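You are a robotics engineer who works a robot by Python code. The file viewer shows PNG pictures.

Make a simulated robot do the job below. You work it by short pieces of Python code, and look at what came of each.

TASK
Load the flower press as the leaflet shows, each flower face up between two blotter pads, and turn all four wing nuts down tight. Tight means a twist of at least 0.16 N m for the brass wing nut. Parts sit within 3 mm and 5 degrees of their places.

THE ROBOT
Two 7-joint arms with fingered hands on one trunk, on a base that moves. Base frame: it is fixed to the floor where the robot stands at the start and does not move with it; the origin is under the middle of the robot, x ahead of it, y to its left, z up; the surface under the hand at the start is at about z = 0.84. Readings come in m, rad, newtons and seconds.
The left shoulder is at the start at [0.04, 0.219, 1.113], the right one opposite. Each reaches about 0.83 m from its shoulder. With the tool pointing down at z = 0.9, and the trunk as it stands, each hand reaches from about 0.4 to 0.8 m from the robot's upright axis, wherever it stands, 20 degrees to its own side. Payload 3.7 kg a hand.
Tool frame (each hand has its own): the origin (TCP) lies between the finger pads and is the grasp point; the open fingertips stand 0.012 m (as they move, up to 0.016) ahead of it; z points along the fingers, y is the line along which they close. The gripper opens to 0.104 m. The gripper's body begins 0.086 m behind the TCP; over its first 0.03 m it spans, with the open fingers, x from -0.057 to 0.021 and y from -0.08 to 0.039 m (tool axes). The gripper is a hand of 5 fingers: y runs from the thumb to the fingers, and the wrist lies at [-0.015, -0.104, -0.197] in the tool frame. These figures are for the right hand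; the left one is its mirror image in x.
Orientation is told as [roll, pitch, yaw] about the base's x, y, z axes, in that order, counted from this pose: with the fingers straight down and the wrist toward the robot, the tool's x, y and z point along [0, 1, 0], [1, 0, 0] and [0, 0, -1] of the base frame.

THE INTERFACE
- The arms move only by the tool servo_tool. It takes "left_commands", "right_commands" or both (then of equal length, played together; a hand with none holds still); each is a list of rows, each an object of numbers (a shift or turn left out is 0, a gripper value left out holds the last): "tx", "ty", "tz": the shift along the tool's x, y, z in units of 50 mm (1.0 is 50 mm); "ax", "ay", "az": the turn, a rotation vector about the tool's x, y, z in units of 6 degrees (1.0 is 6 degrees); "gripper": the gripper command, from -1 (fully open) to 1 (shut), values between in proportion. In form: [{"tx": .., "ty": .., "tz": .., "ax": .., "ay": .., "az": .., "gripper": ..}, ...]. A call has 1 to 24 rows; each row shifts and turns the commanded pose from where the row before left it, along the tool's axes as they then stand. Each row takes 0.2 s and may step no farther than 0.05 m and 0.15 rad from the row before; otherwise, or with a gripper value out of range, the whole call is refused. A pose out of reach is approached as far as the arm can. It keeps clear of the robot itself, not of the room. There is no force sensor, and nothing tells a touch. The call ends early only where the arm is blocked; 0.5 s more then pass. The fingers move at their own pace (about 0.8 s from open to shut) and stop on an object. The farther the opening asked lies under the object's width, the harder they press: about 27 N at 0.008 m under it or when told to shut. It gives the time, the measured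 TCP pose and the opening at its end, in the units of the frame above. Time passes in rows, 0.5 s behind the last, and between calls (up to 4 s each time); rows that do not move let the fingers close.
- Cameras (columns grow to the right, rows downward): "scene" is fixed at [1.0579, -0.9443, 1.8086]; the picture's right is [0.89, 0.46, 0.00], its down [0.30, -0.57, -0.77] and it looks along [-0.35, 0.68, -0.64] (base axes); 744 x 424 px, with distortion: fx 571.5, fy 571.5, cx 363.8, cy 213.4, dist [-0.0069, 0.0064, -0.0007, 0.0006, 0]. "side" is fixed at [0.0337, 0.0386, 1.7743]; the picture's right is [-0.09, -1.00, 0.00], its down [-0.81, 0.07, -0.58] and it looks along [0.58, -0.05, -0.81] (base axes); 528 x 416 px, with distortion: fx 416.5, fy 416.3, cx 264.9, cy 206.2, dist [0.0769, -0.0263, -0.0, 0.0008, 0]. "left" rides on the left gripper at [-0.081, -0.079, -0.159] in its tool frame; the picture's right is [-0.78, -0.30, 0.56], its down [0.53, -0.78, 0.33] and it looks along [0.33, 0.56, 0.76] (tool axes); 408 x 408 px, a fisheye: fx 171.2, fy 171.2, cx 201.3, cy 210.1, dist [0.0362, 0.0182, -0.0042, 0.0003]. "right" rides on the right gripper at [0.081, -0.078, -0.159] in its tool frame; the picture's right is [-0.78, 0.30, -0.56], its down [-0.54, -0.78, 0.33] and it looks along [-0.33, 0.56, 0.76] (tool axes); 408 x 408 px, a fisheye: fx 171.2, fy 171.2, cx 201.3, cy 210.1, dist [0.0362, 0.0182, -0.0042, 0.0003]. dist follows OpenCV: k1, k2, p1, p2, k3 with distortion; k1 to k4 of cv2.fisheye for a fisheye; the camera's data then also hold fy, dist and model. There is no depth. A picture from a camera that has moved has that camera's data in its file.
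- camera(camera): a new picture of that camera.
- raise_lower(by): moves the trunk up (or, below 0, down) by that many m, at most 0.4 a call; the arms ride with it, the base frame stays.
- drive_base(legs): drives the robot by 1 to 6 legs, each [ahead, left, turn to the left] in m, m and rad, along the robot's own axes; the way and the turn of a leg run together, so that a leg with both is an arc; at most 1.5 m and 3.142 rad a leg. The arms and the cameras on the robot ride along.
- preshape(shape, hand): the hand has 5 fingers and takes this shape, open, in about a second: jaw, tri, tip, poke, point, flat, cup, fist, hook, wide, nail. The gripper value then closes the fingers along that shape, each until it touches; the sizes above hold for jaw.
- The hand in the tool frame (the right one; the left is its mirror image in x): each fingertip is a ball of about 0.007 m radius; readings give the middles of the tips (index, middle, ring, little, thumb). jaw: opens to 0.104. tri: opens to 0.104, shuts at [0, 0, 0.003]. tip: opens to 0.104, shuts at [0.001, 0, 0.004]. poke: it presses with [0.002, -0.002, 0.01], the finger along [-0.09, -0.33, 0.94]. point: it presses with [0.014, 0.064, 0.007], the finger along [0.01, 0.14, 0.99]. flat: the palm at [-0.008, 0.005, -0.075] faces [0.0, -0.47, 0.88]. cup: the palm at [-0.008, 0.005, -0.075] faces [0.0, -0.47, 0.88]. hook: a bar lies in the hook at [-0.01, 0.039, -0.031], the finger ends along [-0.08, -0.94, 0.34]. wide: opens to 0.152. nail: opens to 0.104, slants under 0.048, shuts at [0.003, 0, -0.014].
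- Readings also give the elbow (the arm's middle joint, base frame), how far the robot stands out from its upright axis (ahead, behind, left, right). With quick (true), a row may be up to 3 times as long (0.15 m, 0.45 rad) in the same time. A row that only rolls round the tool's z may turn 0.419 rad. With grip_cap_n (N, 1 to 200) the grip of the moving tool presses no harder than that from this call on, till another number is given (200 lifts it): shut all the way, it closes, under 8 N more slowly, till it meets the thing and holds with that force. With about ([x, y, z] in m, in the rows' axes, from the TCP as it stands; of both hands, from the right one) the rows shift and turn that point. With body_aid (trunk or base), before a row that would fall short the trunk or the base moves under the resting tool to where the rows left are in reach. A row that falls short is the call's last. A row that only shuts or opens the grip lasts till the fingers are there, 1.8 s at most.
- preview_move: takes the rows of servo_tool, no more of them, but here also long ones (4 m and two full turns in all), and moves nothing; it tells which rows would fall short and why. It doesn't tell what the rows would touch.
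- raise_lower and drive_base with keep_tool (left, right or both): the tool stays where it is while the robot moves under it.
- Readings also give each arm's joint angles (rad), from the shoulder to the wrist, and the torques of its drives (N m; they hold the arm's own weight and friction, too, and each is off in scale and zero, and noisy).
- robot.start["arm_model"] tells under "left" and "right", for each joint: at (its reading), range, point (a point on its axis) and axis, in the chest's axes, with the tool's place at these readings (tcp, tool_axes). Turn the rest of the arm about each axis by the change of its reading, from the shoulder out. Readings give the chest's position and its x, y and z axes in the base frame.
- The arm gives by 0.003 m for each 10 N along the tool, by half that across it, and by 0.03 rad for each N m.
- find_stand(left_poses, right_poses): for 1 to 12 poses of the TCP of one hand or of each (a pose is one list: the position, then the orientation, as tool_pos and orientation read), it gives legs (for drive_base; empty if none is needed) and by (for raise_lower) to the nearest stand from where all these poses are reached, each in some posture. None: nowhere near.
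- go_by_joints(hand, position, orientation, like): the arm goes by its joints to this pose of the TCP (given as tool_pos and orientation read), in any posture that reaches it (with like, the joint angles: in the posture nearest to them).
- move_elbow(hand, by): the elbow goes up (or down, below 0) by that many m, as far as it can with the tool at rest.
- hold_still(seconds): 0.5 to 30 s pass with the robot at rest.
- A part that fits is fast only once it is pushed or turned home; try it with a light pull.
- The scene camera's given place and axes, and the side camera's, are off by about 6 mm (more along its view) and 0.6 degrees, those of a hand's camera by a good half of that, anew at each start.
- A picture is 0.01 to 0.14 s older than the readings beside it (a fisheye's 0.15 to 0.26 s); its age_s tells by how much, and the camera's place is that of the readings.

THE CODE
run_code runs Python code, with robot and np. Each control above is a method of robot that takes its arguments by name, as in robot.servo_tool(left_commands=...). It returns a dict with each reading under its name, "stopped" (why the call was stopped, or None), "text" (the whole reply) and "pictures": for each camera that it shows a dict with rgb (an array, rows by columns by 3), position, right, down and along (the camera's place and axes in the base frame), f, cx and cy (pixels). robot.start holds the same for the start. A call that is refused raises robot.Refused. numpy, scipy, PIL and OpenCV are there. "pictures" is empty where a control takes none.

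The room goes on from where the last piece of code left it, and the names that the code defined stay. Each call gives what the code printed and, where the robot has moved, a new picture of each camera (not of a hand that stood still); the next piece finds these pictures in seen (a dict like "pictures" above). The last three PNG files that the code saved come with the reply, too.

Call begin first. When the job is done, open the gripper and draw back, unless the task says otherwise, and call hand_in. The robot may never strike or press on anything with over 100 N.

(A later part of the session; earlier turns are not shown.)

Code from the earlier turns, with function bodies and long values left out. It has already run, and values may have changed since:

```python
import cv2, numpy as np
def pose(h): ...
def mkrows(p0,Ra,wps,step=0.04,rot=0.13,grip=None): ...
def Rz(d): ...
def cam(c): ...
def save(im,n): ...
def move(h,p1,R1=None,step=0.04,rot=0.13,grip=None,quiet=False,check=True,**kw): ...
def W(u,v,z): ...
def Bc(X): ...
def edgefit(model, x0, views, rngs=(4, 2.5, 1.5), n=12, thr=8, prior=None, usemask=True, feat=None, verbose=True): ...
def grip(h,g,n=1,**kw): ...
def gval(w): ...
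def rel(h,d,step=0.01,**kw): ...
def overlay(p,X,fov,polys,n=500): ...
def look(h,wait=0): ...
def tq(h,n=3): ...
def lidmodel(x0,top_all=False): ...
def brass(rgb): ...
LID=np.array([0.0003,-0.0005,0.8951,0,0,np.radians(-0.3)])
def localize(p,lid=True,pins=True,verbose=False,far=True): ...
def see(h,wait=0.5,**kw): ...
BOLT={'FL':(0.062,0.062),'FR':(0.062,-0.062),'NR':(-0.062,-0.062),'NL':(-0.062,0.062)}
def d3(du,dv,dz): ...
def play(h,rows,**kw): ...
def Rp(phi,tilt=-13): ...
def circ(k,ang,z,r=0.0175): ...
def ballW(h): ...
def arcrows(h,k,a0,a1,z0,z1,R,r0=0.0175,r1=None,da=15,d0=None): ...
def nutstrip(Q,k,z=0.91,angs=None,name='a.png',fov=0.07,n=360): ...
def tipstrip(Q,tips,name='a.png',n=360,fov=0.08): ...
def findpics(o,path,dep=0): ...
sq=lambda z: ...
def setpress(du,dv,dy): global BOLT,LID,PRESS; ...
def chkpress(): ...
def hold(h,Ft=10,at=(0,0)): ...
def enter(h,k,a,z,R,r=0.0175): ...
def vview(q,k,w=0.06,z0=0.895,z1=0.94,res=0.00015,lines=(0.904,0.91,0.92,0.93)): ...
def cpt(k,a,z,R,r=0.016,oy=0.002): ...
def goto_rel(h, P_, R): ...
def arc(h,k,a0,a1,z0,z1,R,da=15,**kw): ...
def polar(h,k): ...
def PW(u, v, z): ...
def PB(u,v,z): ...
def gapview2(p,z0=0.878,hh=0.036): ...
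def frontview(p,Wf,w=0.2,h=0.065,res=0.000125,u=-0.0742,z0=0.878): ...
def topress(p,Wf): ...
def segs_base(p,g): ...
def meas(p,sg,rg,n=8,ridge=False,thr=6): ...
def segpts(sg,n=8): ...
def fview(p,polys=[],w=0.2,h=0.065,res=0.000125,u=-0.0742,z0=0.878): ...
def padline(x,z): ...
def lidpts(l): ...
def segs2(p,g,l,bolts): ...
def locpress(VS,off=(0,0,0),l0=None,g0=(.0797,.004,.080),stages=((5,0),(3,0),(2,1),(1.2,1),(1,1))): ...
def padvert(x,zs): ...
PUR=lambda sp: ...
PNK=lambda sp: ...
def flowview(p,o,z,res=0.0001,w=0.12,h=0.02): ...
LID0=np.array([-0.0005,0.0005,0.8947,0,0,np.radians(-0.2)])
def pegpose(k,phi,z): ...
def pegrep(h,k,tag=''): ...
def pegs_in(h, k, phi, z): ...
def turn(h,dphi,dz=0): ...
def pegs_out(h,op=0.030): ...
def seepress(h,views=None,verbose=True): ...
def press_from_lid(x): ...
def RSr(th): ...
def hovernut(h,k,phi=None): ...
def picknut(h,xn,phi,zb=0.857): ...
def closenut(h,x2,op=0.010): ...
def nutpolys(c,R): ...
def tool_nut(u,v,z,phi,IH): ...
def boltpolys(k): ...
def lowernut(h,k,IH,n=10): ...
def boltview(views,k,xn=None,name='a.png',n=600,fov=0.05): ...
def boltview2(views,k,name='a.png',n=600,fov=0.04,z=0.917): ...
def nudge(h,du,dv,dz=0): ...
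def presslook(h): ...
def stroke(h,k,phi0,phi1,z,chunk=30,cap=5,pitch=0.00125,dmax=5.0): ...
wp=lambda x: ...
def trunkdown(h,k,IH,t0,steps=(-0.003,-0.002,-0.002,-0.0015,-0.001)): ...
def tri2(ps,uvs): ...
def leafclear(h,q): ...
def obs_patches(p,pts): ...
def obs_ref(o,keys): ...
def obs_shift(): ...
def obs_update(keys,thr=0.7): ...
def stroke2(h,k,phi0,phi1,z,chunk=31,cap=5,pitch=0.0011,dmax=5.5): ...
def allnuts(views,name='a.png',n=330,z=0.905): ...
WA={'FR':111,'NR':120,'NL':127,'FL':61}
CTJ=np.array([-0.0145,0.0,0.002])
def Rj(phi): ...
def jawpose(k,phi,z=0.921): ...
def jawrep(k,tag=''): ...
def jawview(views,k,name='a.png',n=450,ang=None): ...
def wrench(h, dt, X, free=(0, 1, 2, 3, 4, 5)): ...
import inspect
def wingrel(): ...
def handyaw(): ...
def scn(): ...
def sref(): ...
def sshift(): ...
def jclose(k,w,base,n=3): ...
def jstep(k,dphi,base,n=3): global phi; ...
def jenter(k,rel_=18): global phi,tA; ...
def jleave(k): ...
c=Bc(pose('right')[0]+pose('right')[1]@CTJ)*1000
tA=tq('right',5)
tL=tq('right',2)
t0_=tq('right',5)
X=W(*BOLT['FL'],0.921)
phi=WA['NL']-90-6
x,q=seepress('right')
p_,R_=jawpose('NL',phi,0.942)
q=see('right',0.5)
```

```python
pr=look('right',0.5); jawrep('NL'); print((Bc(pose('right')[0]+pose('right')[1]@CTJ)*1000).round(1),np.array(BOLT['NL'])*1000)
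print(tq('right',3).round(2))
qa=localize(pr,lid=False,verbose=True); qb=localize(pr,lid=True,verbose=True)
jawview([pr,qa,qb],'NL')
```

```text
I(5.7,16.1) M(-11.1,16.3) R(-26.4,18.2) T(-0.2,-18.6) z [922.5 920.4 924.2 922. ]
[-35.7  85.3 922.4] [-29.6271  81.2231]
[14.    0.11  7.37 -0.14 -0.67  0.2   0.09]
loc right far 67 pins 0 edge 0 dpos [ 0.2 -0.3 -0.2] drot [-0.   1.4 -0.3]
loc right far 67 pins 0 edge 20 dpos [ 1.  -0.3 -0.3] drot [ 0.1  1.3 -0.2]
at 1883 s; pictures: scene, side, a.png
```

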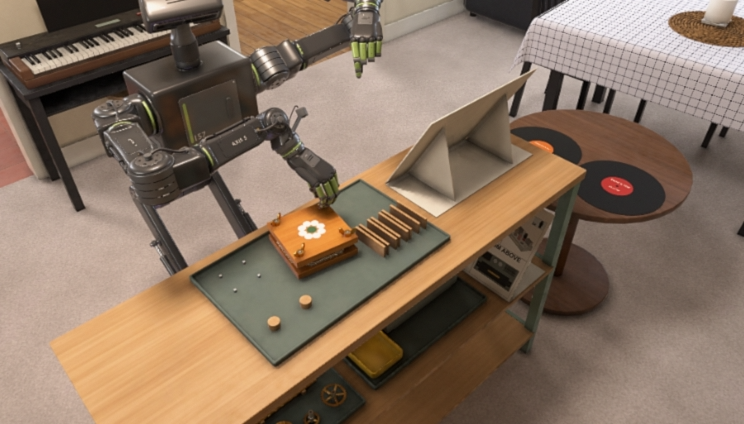

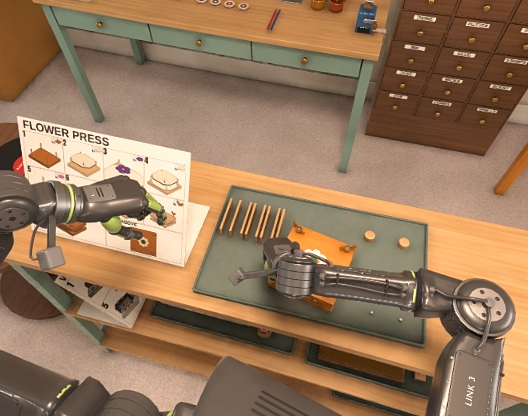

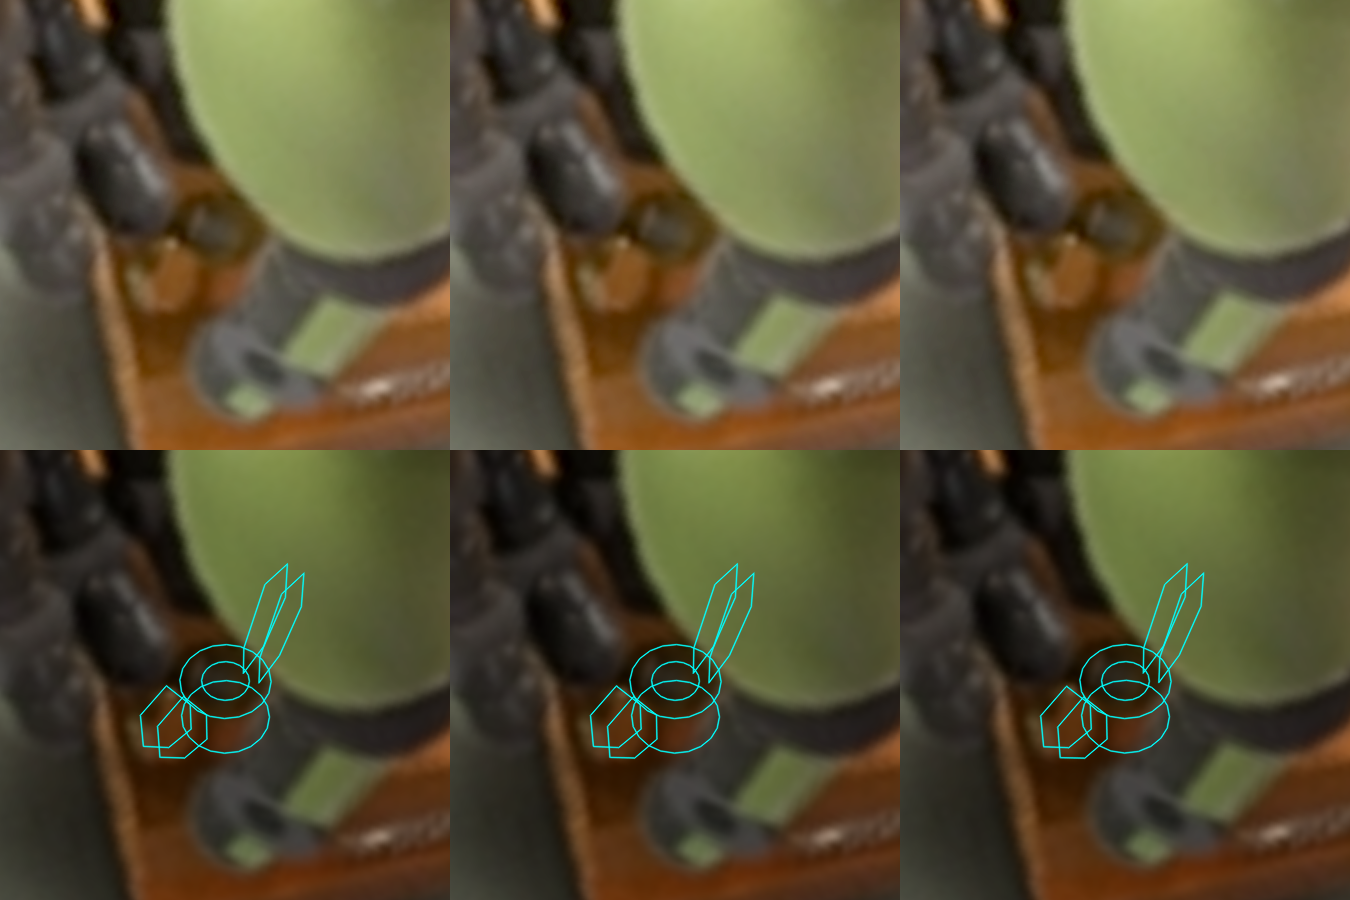

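```python
q=see('right',0,lid=False)
tgt=np.r_[np.array(BOLT['NL'])*1000+[1.2,0.3],918.5]
c=Bc(pose('right')[0]+pose('right')[1]@CTJ)*1000; nudge('right',*(tgt-c)[:2],0)
q=see('right',0.5,lid=False); c=Bc(pose('right')[0]+pose('right')[1]@CTJ)*1000; nudge('right',*(tgt-c))
q=see('right',0.5,lid=False); c=Bc(pose('right')[0]+pose('right')[1]@CTJ)*1000; print((tgt-c).round(1)); jawrep('NL')
tA=tq('right',3); SP=[(300-240,266-170),(349-240,243-170)]; sref()
grip('right',gval(0.013),2,grip_cap_n=12); jawrep('NL'); print(wrench('right',tq('right',3)-tA,W(*BOLT['NL'],0.918),free=(0,1,2,5))[0].round(2),sshift().round(1))
jawview([q,look('right',0)],'NL')
```

```text
[-0.8 -0.1 -1.2]
 I(5.7,16.1) M(-11.1,16.3) R(-26.4,18.2) T(-0.2,-18.6) z [919.7 917.7 921.5 919.3]
 I(6.2,9.9) M(-10.9,14.6) R(-28.3,10.6) T(0.3,-9.9) z [919.7 918.9 920.7 920.6]
[-0.03 -0.25 -0.86 -0.03] [-0. -0. -0.  0.]
at 1889 s; pictures: scene, right, side, a.png
```

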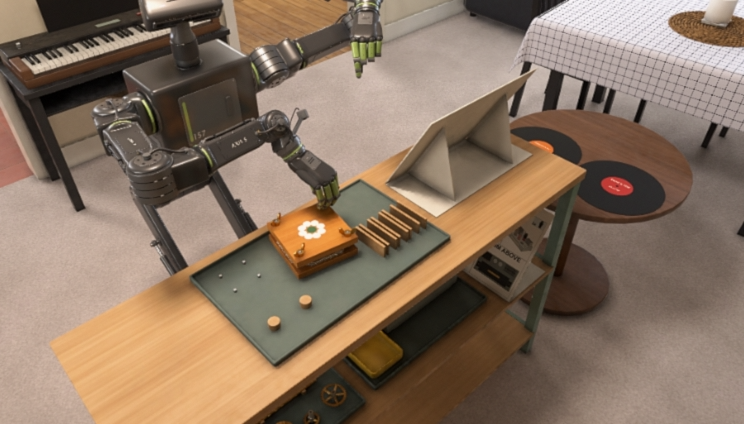

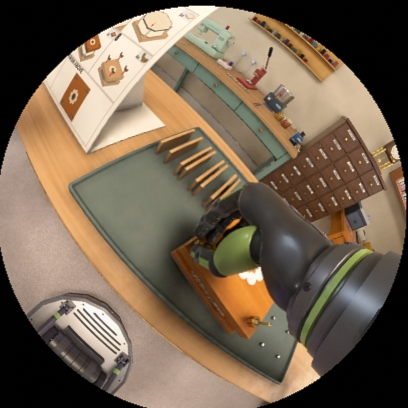

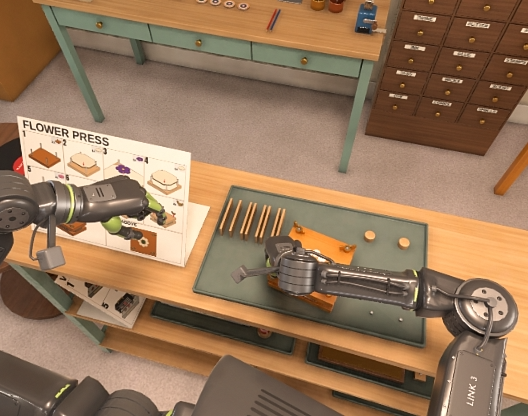

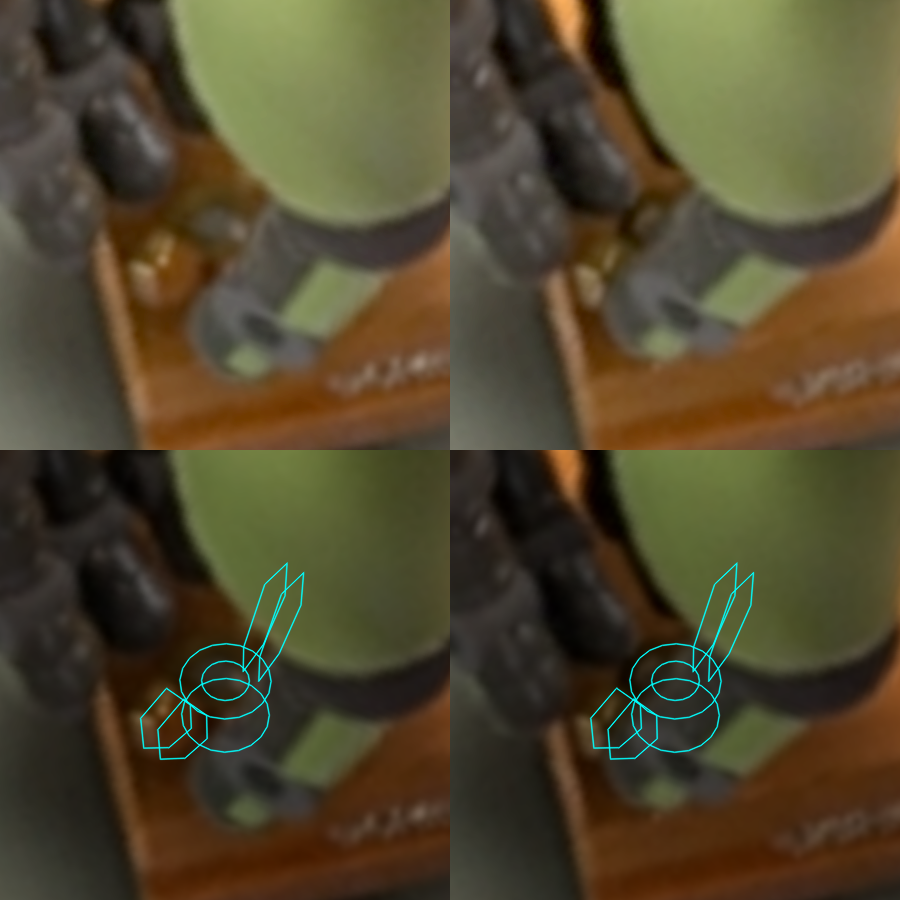

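```python
grip('right',gval(0.008),2,grip_cap_n=15); jawrep('NL')
def jdrag(du,dv,dphi,step=0.002):
    global phi
    p,R=pose('right'); c=p+R@CTJ; R1=Rz(dphi)@R; phi+=dphi
    play('right',mkrows(p,R,[(c+d3(du,dv,0)-R1@CTJ,R1)],step,0.05))
    t=tq('right',2); c=Bc(pose('right')[0]+pose('right')[1]@CTJ)*1000; jawrep('NL')
    print(c.round(1),wrench('right',t-tA,W(*(c/1000)),free=(0,1,2,5))[0].round(2),sshift().round(1))
jdrag(-10.3,-6.1,2)
```

```text
I(6.0,5.8) M(-11.0,13.1) R(-27.2,10.4) T(0.1,-9.1) z [921.  918.8 920.7 920.4]
 I(5.6,7.5) M(-11.6,14.2) R(-27.5,12.0) T(-0.2,-8.2) z [921.2 919.5 920.9 921.1]
[-38.8  75.6 920.6] [-3.86 -2.73 -2.11 -0.06] [-0.1 -0.6 -2.6 -4. ]
at 1893 s; pictures: scene, right, side
```

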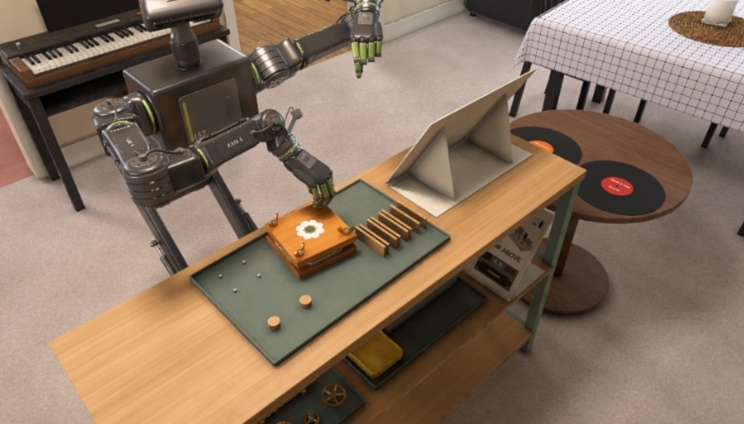

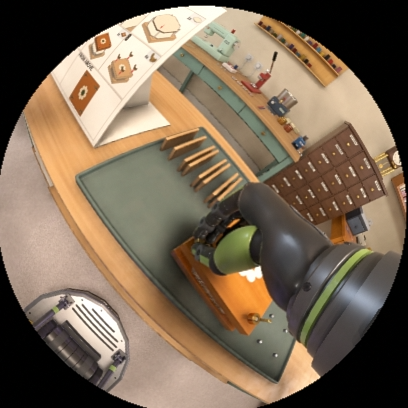

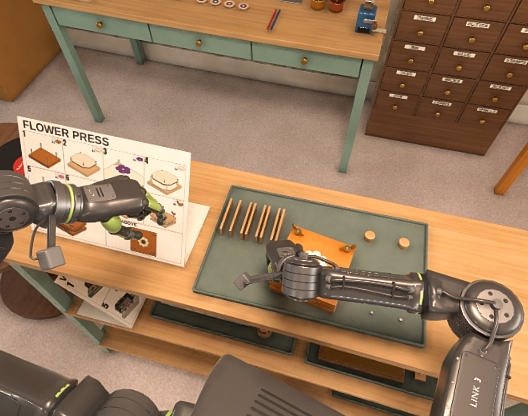

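```python
jdrag(-12,-7.2,4)
st=robot.start['pictures']
def cmpstart(c,box,k=6,name='a.png'):
    x0,y0,x1,y1=box; a=st[c]['rgb'][y0:y1,x0:x1]; b=cam(c)['rgb'][y0:y1,x0:x1]
    f=lambda m:cv2.resize(m,None,fx=k,fy=k,interpolation=cv2.INTER_CUBIC)
    A,B=f(a),f(b); M=np.dstack([A[...,0],B[...,0],B[...,0]])
    return np.hstack([A,B,M])
save(np.vstack([cmpstart('scene',(255,190,365,290),4),cmpstart('side',(255,220,365,320),4)]),'a.png')
```

```text
I(5.4,11.7) M(-10.0,12.3) R(-27.5,12.5) T(0.2,-11.9) z [923.2 921.7 925.7 923.9]
[-47.7  69.4 923.6] [-5.73 -3.75 -7.08  0.04] [  1.3  -1.6  -6.7 -10.1]
at 1896 s; pictures: scene, right, side, a.png
```

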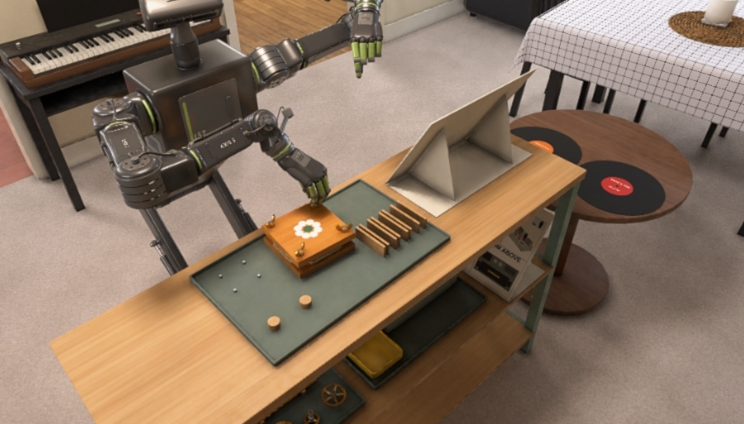

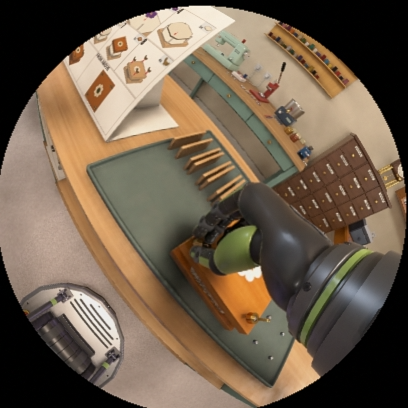

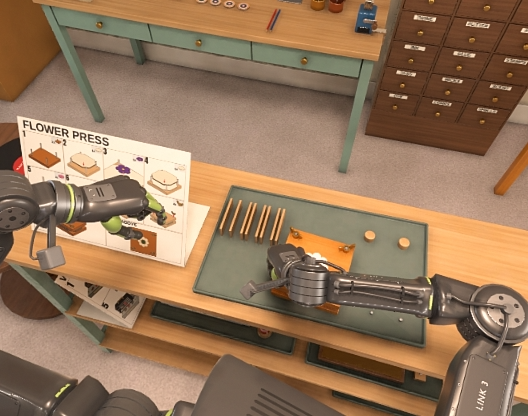

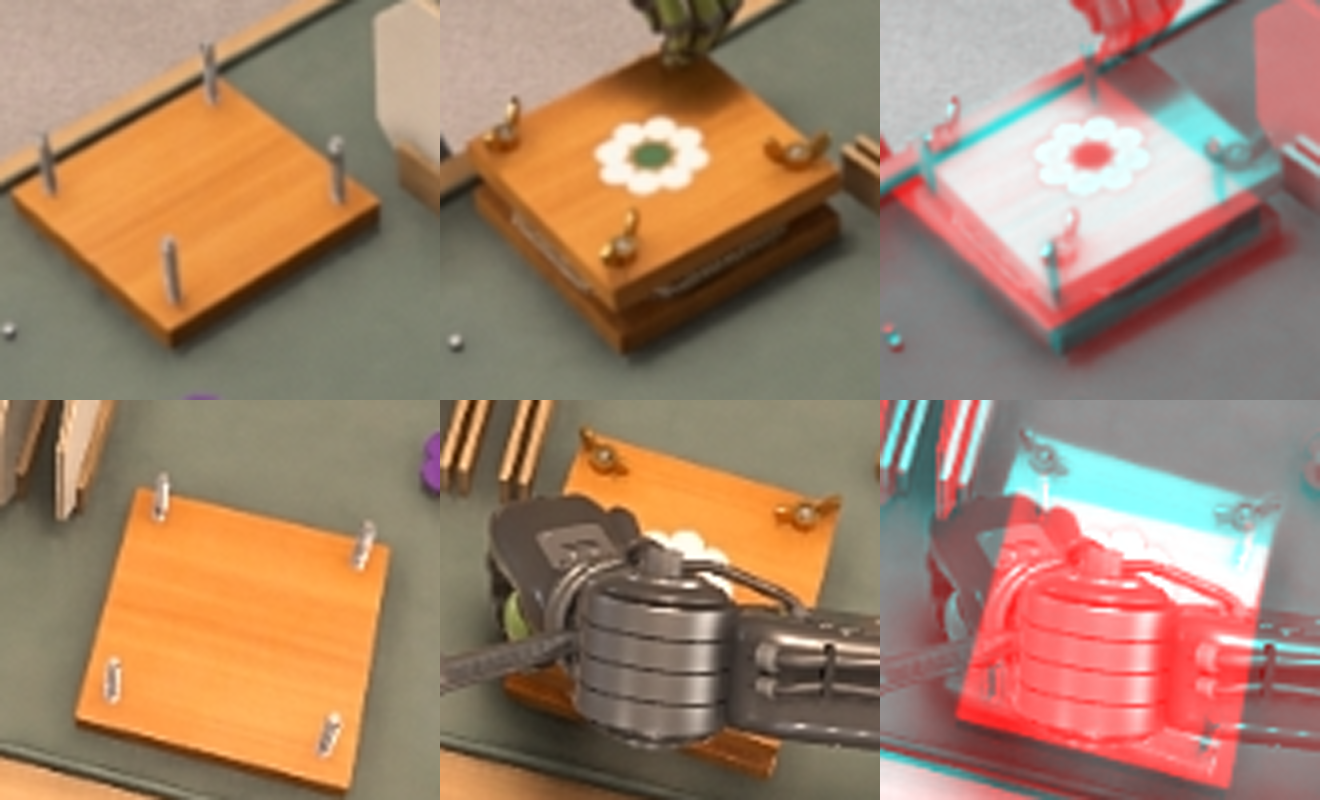

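```python
grip('right',gval(0.028),2); rel('right',d3(0,0,50),step=0.015)
move('right',W(0.075,-0.10,0.975),Rj(0))
setpress(13.5,2.5,-4.5)
for k in WA: WA[k]+=5
q=see('right',0.5,lid=False)
def pressfit(q):
    x=edgefit(lidmodel(LID),LID,[q],rngs=(7,5,3,2,1.5),thr=8,usemask=True,verbose=False,prior=(.006,.006,.0002,.002,.002,.08),n=16)
    dy=np.degrees(x[5]-LID0[5]); d=(x[:2]-Rz(dy)[:2,:2]@LID0[:2])*1000; return np.r_[d,dy]
for i in range(2):
    x=pressfit(q); print(x.round(1)); setpress(*x)
allnuts([q])
```

```text
right pos [ 0.488  -0.24    0.9728] ori [ 0.072 -0.015 -0.351] open 0.0267 q [1.751, 0.656, -1.545, 1.799, 1.157, -1.346, 1.216] t 1900.3
[12.8  5.1 -3.4]
[12.8  5.1 -3.4]
at 1901 s; pictures: scene, right, side, a.png
```

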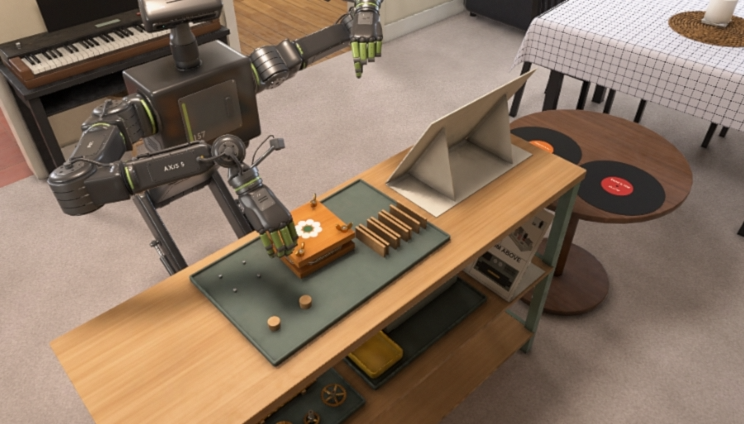

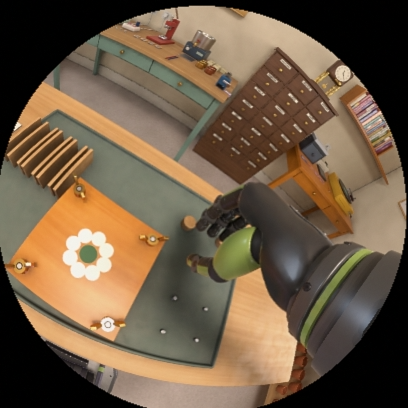

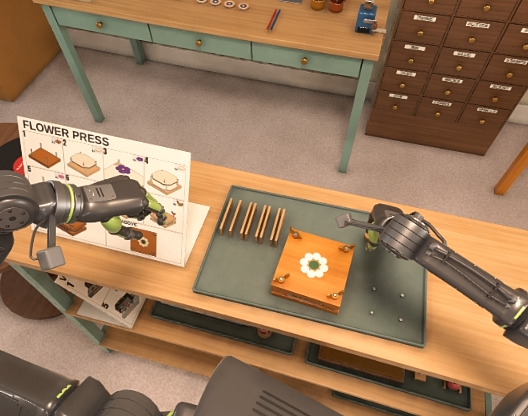

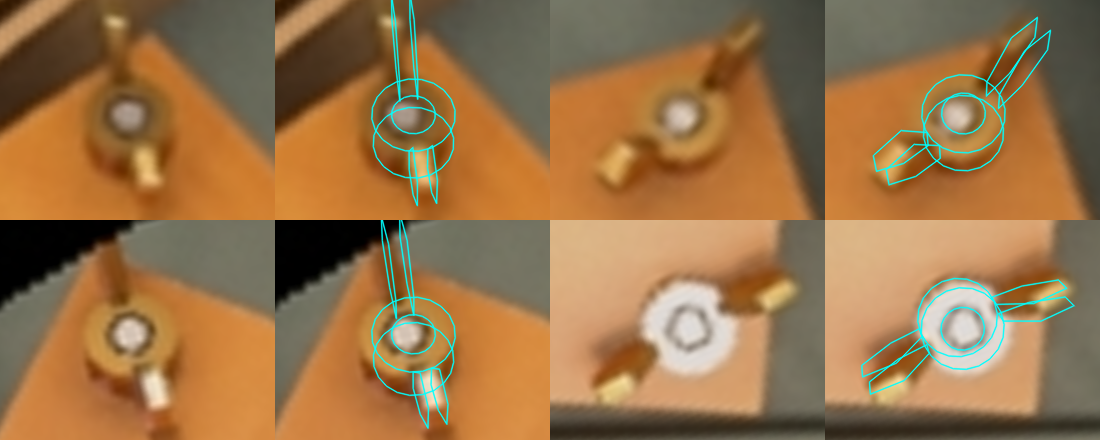

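```python
setpress(12.2,5.7,-2.9); WA.update(FL=57,NL=125,NR=116,FR=114)
def jtake(k,z=0.9165,rel_=5):
    global phi,tA
    phi=WA[k]-90-rel_
    p_,R_=jawpose(k,phi,0.965); move('right',p_,R_,quiet=True); grip('right',gval(0.020),2)
    for zz in (0.938,z+0.002):
        see('right',0.5,lid=False); p_,R_=jawpose(k,phi,zz); move('right',p_,R_,step=0.008,quiet=True)
    tgt=np.r_[np.array(BOLT[k])*1000,z*1000]
    q=see('right',0.5,lid=False); c=Bc(pose('right')[0]+pose('right')[1]@CTJ)*1000; nudge('right',*(tgt-c))
    q=see('right',0.5,lid=False); c=Bc(pose('right')[0]+pose('right')[1]@CTJ)*1000; print('err',(tgt-c).round(1)); jawrep(k)
    tA=tq('right',3); return q
q=jtake('FR'); SP=[(315-240,200-170),(345-240,240-170)]; sref()
jawview([q],'FR')
```

```text
err [-0.5 -0.3 -0.3]
 I(6.4,17.4) M(-10.7,16.8) R(-27.7,17.6) T(-0.6,-18.1) z [916.9 914.8 918.2 916.3]
at 1909 s; pictures: scene, right, side, a.png
```

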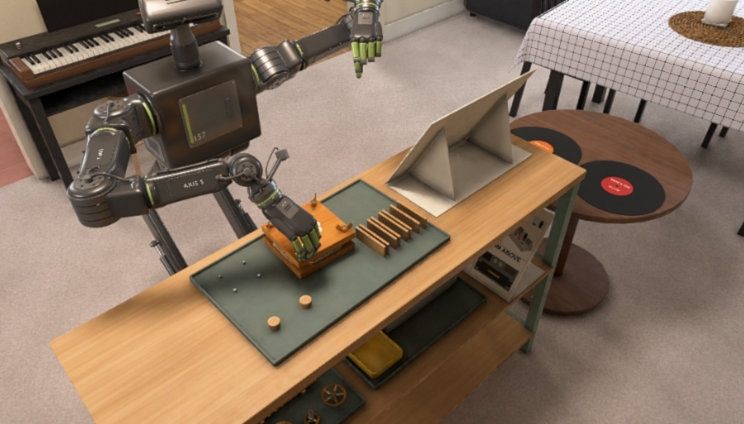

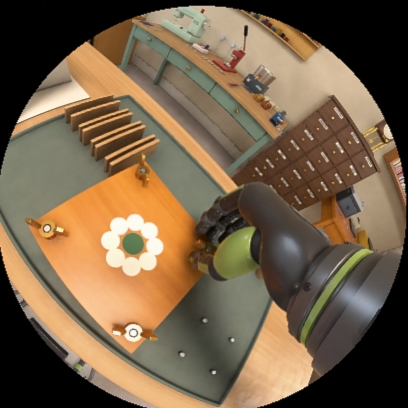

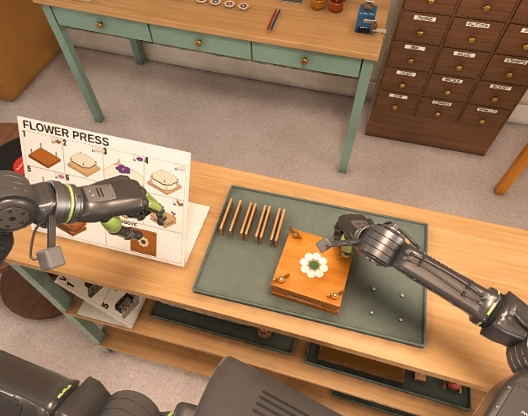

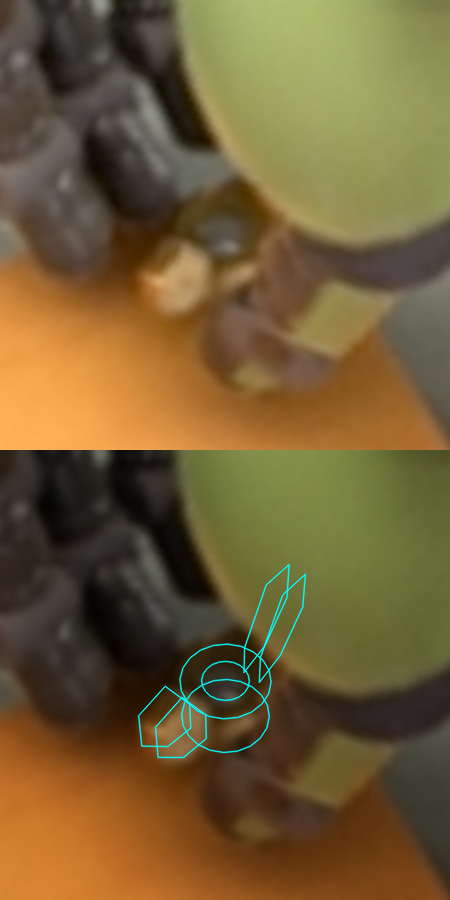

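```python
print(pressfit(q).round(1))
grip('right',gval(0.009),2,grip_cap_n=15); jawrep('FR')
jdrag(-10,-3,0)
setpress(7.5,4,-5); q=see('right',0,lid=False); x=pressfit(q); setpress(*x); x=pressfit(q); setpress(*x); print(x.round(1),{k:(np.array(v)*1000).round(1) for k,v in BOLT.items()})
allnuts([q])
```

```text
[13.1  5.1 -3.4]
 I(5.8,5.1) M(-11.0,12.8) R(-27.3,10.1) T(-0.9,-8.5) z [917.9 914.  916.3 917.4]
 I(5.7,10.5) M(-11.0,13.8) R(-27.5,13.1) T(0.4,-12.1) z [916.1 915.2 918.3 916.4]
[ 60.7 -61.4 916.6] [-2.76 -0.74 -0.98 -0.01] [ 0.3  0.1 -4.1  1.8]
[10.1  3.7 -5. ] {'FL': array([77.3, 60. ]), 'FR': array([ 66.4, -63.5]), 'NR': array([-57.1, -52.6]), 'NL': array([-46.2,  70.9])}
at 1913 s; pictures: scene, right, side, a.png
```

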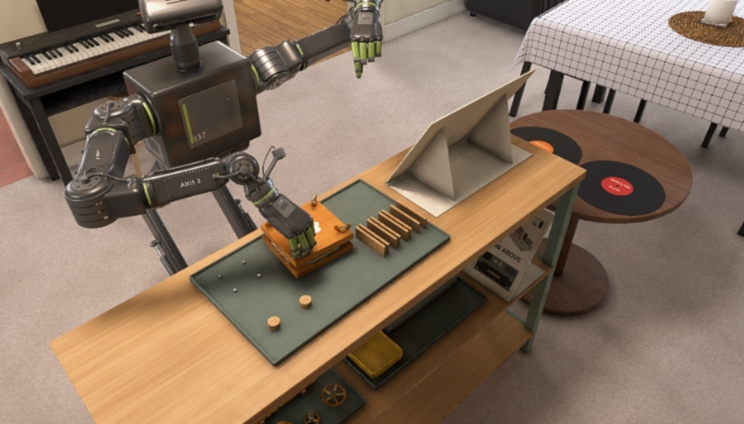

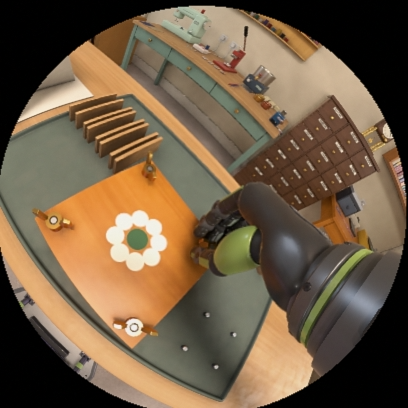

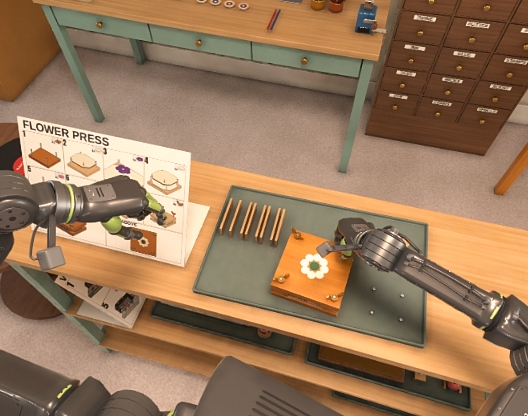

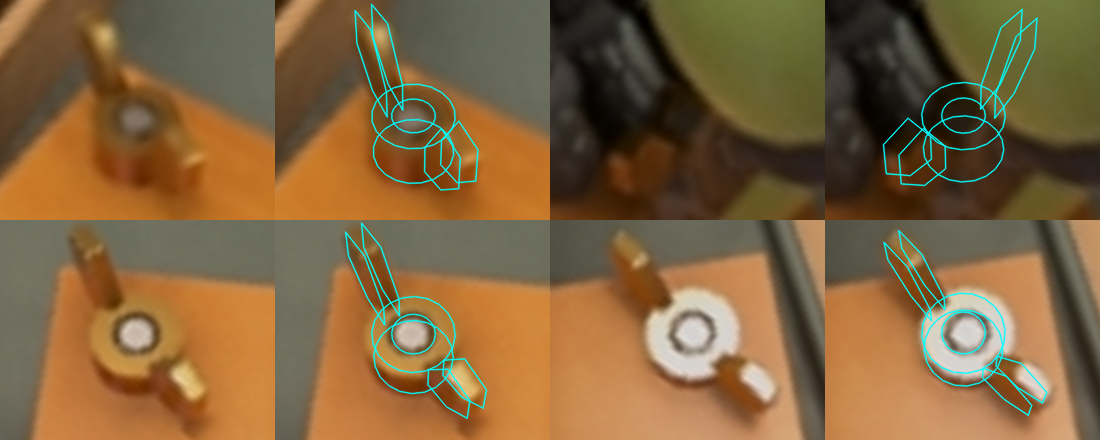

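```python
jdrag(-4.3,1.8,0)
setpress(8,3.5,-6); q=see('right',0,lid=False); x=pressfit(q); setpress(*x); x=pressfit(q); setpress(*x); print(x.round(1),{k:(np.array(v)*1000).round(1) for k,v in BOLT.items()})
```

```text
I(5.7,10.5) M(-10.5,10.3) R(-27.8,13.9) T(0.4,-12.1) z [916.9 916.  917.1 917.2]
[ 56.9 -58.9 917.5] [-3.3  -1.68 -0.99 -0.02] [ 0.8 -0.1 -8.   3.1]
[ 8.5  2.4 -6.2] {'FL': array([76.8, 57.3]), 'FR': array([ 63.4, -65.9]), 'NR': array([-59.9, -52.5]), 'NL': array([-46.4,  70.8])}
at 1915 s; pictures: scene, right, side
```

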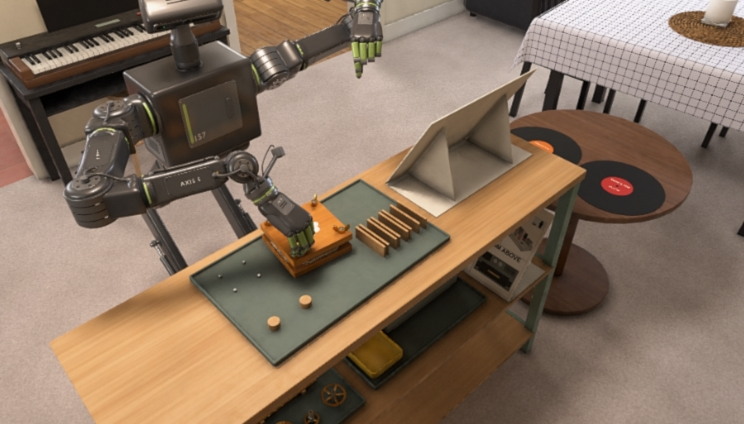

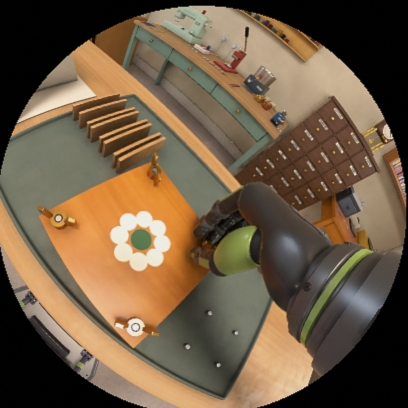

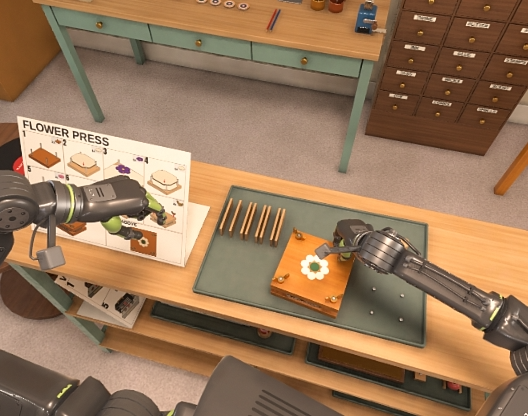

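```python
def pfit(guess):
    setpress(*guess); q=see('right',0.5,lid=False)
    for i in range(2): x=pressfit(q); setpress(*x)
    print('press',x.round(1),{k:(np.array(v)*1000).round(1).tolist() for k,v in BOLT.items()}); return q
WREL={'FL':60,'NL':128,'NR':119,'FR':117}
def updwa():
    for k in WA: WA[k]=WREL[k]+PRESS[2]
def thetas():
    A_=np.array([[62,-62,-62],[62,-62,62],[1,1,1.]]); th=np.linalg.solve(A_,[-PRESS[0],-PRESS[1],-np.radians(PRESS[2])]); print('needed mm: FR(to 225) %.1f NL(to 225) %.1f FL(to 135) %.1f'%(-th[0]*175,th[1]*175,th[2]*175))
jdrag(-1.8,-1.5,0)
grip('right',gval(0.028),2)
q=pfit((7.8,1.8,-6.8)); updwa(); thetas()
rel('right',d3(0,0,50),step=0.015)
q=jtake('NL'); jawview([q],'NL')
```

```text
I(5.7,10.5) M(-10.4,10.7) R(-26.8,11.1) T(0.4,-12.1) z [916.1 915.4 917.2 916.4]
[ 55.1 -60.1 916.7] [-3.25 -1.47 -1.39 -0.04] [ 0.7  0.1 -9.4  4. ]
press [ 8.2  2.5 -6.8] {'FL': [77.1, 56.8], 'FR': [62.5, -66.4], 'NR': [-60.6, -51.8], 'NL': [-46.0, 71.4]}
needed mm: FR(to 225) 1.3 NL(to 225) 13.8 FL(to 135) 8.1
err [ 0.2 -0.3 -0.3]
 I(5.4,17.4) M(-10.7,16.8) R(-28.5,16.7) T(-0.6,-16.6) z [915.7 915.1 918.6 916.5]
at 1930 s; pictures: scene, right, side, a.png
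```

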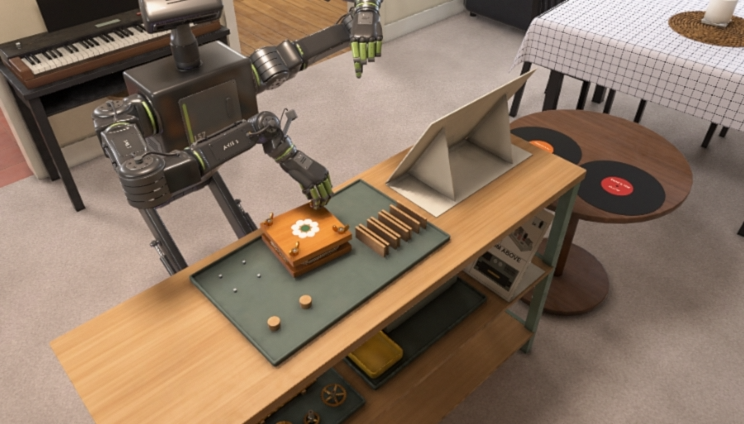

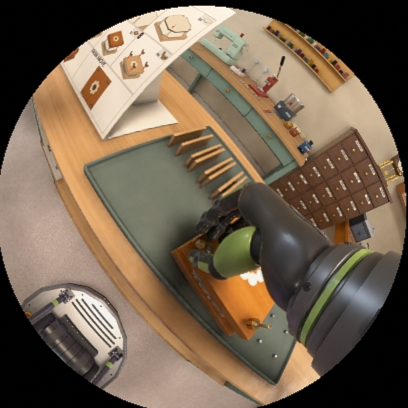

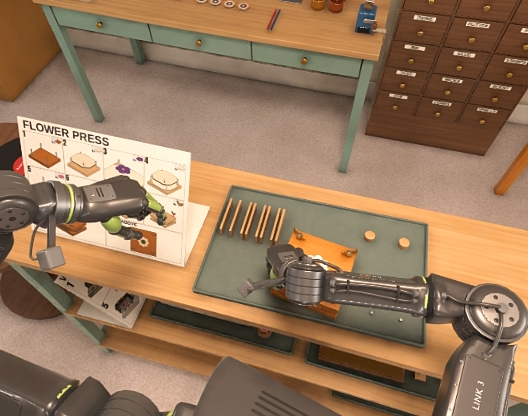

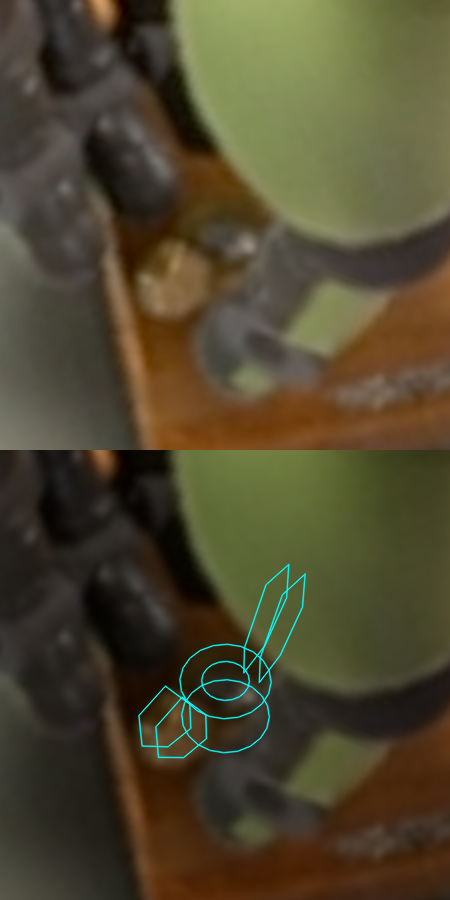

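```python
ps=cam('scene')
def sproj(X):
    d=X-np.array(ps['position']); z=d@ps['along']; return np.array([ps['cx']+ps['f']*(d@ps['right'])/z,ps['cy']+ps['f']*(d@ps['down'])/z])
def slide(k,piv,ang,dist,watch):
    global SP
    uv=sproj(W(*BOLT[watch],0.912)); SP=[(int(round(uv[0]))-240,int(round(uv[1]))-170)]; sref()
    P=np.array(BOLT[piv]); r=np.array(BOLT[k])-P; dirv=np.array([np.cos(np.radians(ang)),np.sin(np.radians(ang))]); sg=np.sign(r[0]*dirv[1]-r[1]*dirv[0])
    th=sg*0.001/np.linalg.norm(r); rw=np.array(BOLT[watch])-P; dw=th*np.array([-rw[1],rw[0]])
    g=(sproj(W(*(np.array(BOLT[watch])+dw),0.912))-uv)*[2.4,3.2]
    grip('right',gval(0.009),2,grip_cap_n=15); done=0
    for i in range(6):
        rem=dist-done
        if rem<0.7: break
        s=min(7,rem*0.8+(2 if i==0 else 0.3)); jdrag(*(s*dirv),sg*np.degrees(s/175)*0.7); done=sshift()@g/(g@g); print('done',round(done,1))
    grip('right',gval(0.028),2); rel('right',d3(0,0,50),step=0.015)
slide('NL','FR',220,13.8,'NR')
move('right',W(0.065,-0.085,0.975),Rj(10),quiet=True)
q=pfit((3.3,-2.3,-2.3)); updwa(); thetas(); allnuts([q])
```

```text
I(6.0,11.5) M(-11.4,12.1) R(-28.0,12.2) T(-0.2,-12.8) z [916.4 915.6 918.8 917.4]
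[-50.6  67.1 917.3] [-2.9  -2.44 -0.1  -0.  ] [-1.6  0.1]
done 2.0
 I(6.0,11.5) M(-11.4,12.4) R(-28.0,12.2) T(-0.2,-13.5) z [915.5 915.3 917.9 915.3]
[-57.4  63.9 916.4] [-1.84 -1.64 -0.48 -0.  ] [-1.1 -0.5]
done 1.0
 I(6.0,11.5) M(-11.3,11.8) R(-28.0,12.2) T(0.5,-12.2) z [915.6 914.4 918.  916.2]
[-61.4  58.9 916.5] [-2.05 -2.19 -0.23  0.04] [-2.5 -1.7]
done 1.8
 I(6.0,11.5) M(-10.6,11.9) R(-28.0,12.2) T(-0.2,-12.5) z [915.8 915.3 918.1 915.8]
[-67.5  55.2 916.6] [-2.33 -1.78 -0.98  0.03] [-3.7 -6.1]
done 0.3
 I(6.0,11.5) M(-9.9,12.2) R(-28.0,12.2) T(0.3,-13.0) z [916.4 916.1 918.7 917.3]
[-71.4  50.  917.2] [-2.5  -2.35 -1.95  0.03] [-4.3 -8.9]
done -0.9
 I(6.0,11.5) M(-10.8,12.0) R(-28.0,12.2) T(0.3,-13.0) z [917.6 917.4 919.9 918.3]
[-76.   45.6 918.3] [-5.52 -4.63 -2.32  0.06] [ -5.8 -13.5]
done -2.3
press [-8.5 -9.7  5.2] {'FL': [47.6, 57.6], 'FR': [58.8, -65.9], 'NR': [-64.7, -77.1], 'NL': [-75.9, 46.4]}
needed mm: FR(to 225) -4.1 NL(to 225) -21.6 FL(to 135) 1.7
at 1949 s; pictures: scene, right, side, a.png
```

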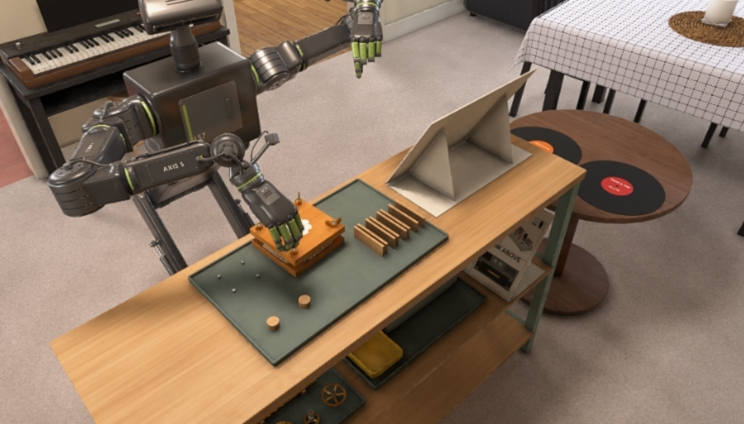

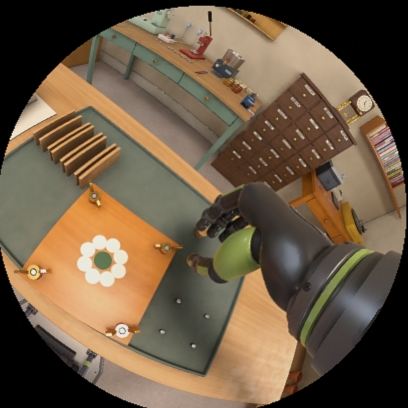

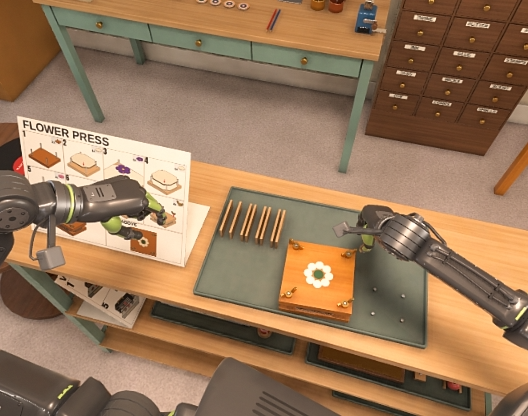

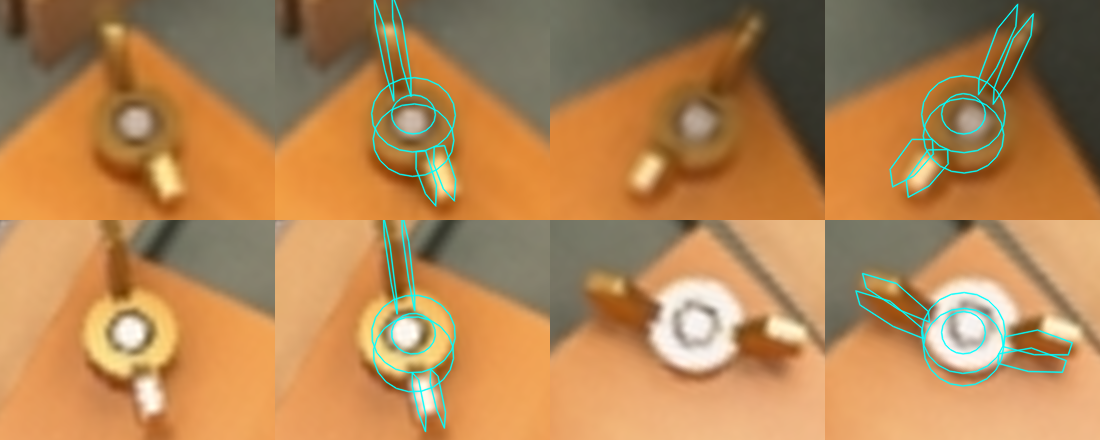

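```python
for i in range(3):
    x=pressfit(q); setpress(*x); print(x.round(2))
updwa(); allnuts([q])
save(np.vstack([cmpstart('scene',(240,185,360,285),4),cmpstart('side',(250,225,370,325),4)]),'b.png')
im=overlay(q,W(PRESS[0]/1000,PRESS[1]/1000,0.9),0.30,[],900); save(im,'c.png')
```

```text
[-8.51 -9.72  5.17]
[-8.51 -9.73  5.18]
[-8.51 -9.72  5.18]
at 1949 s; pictures: a.png, b.png, c.png
```

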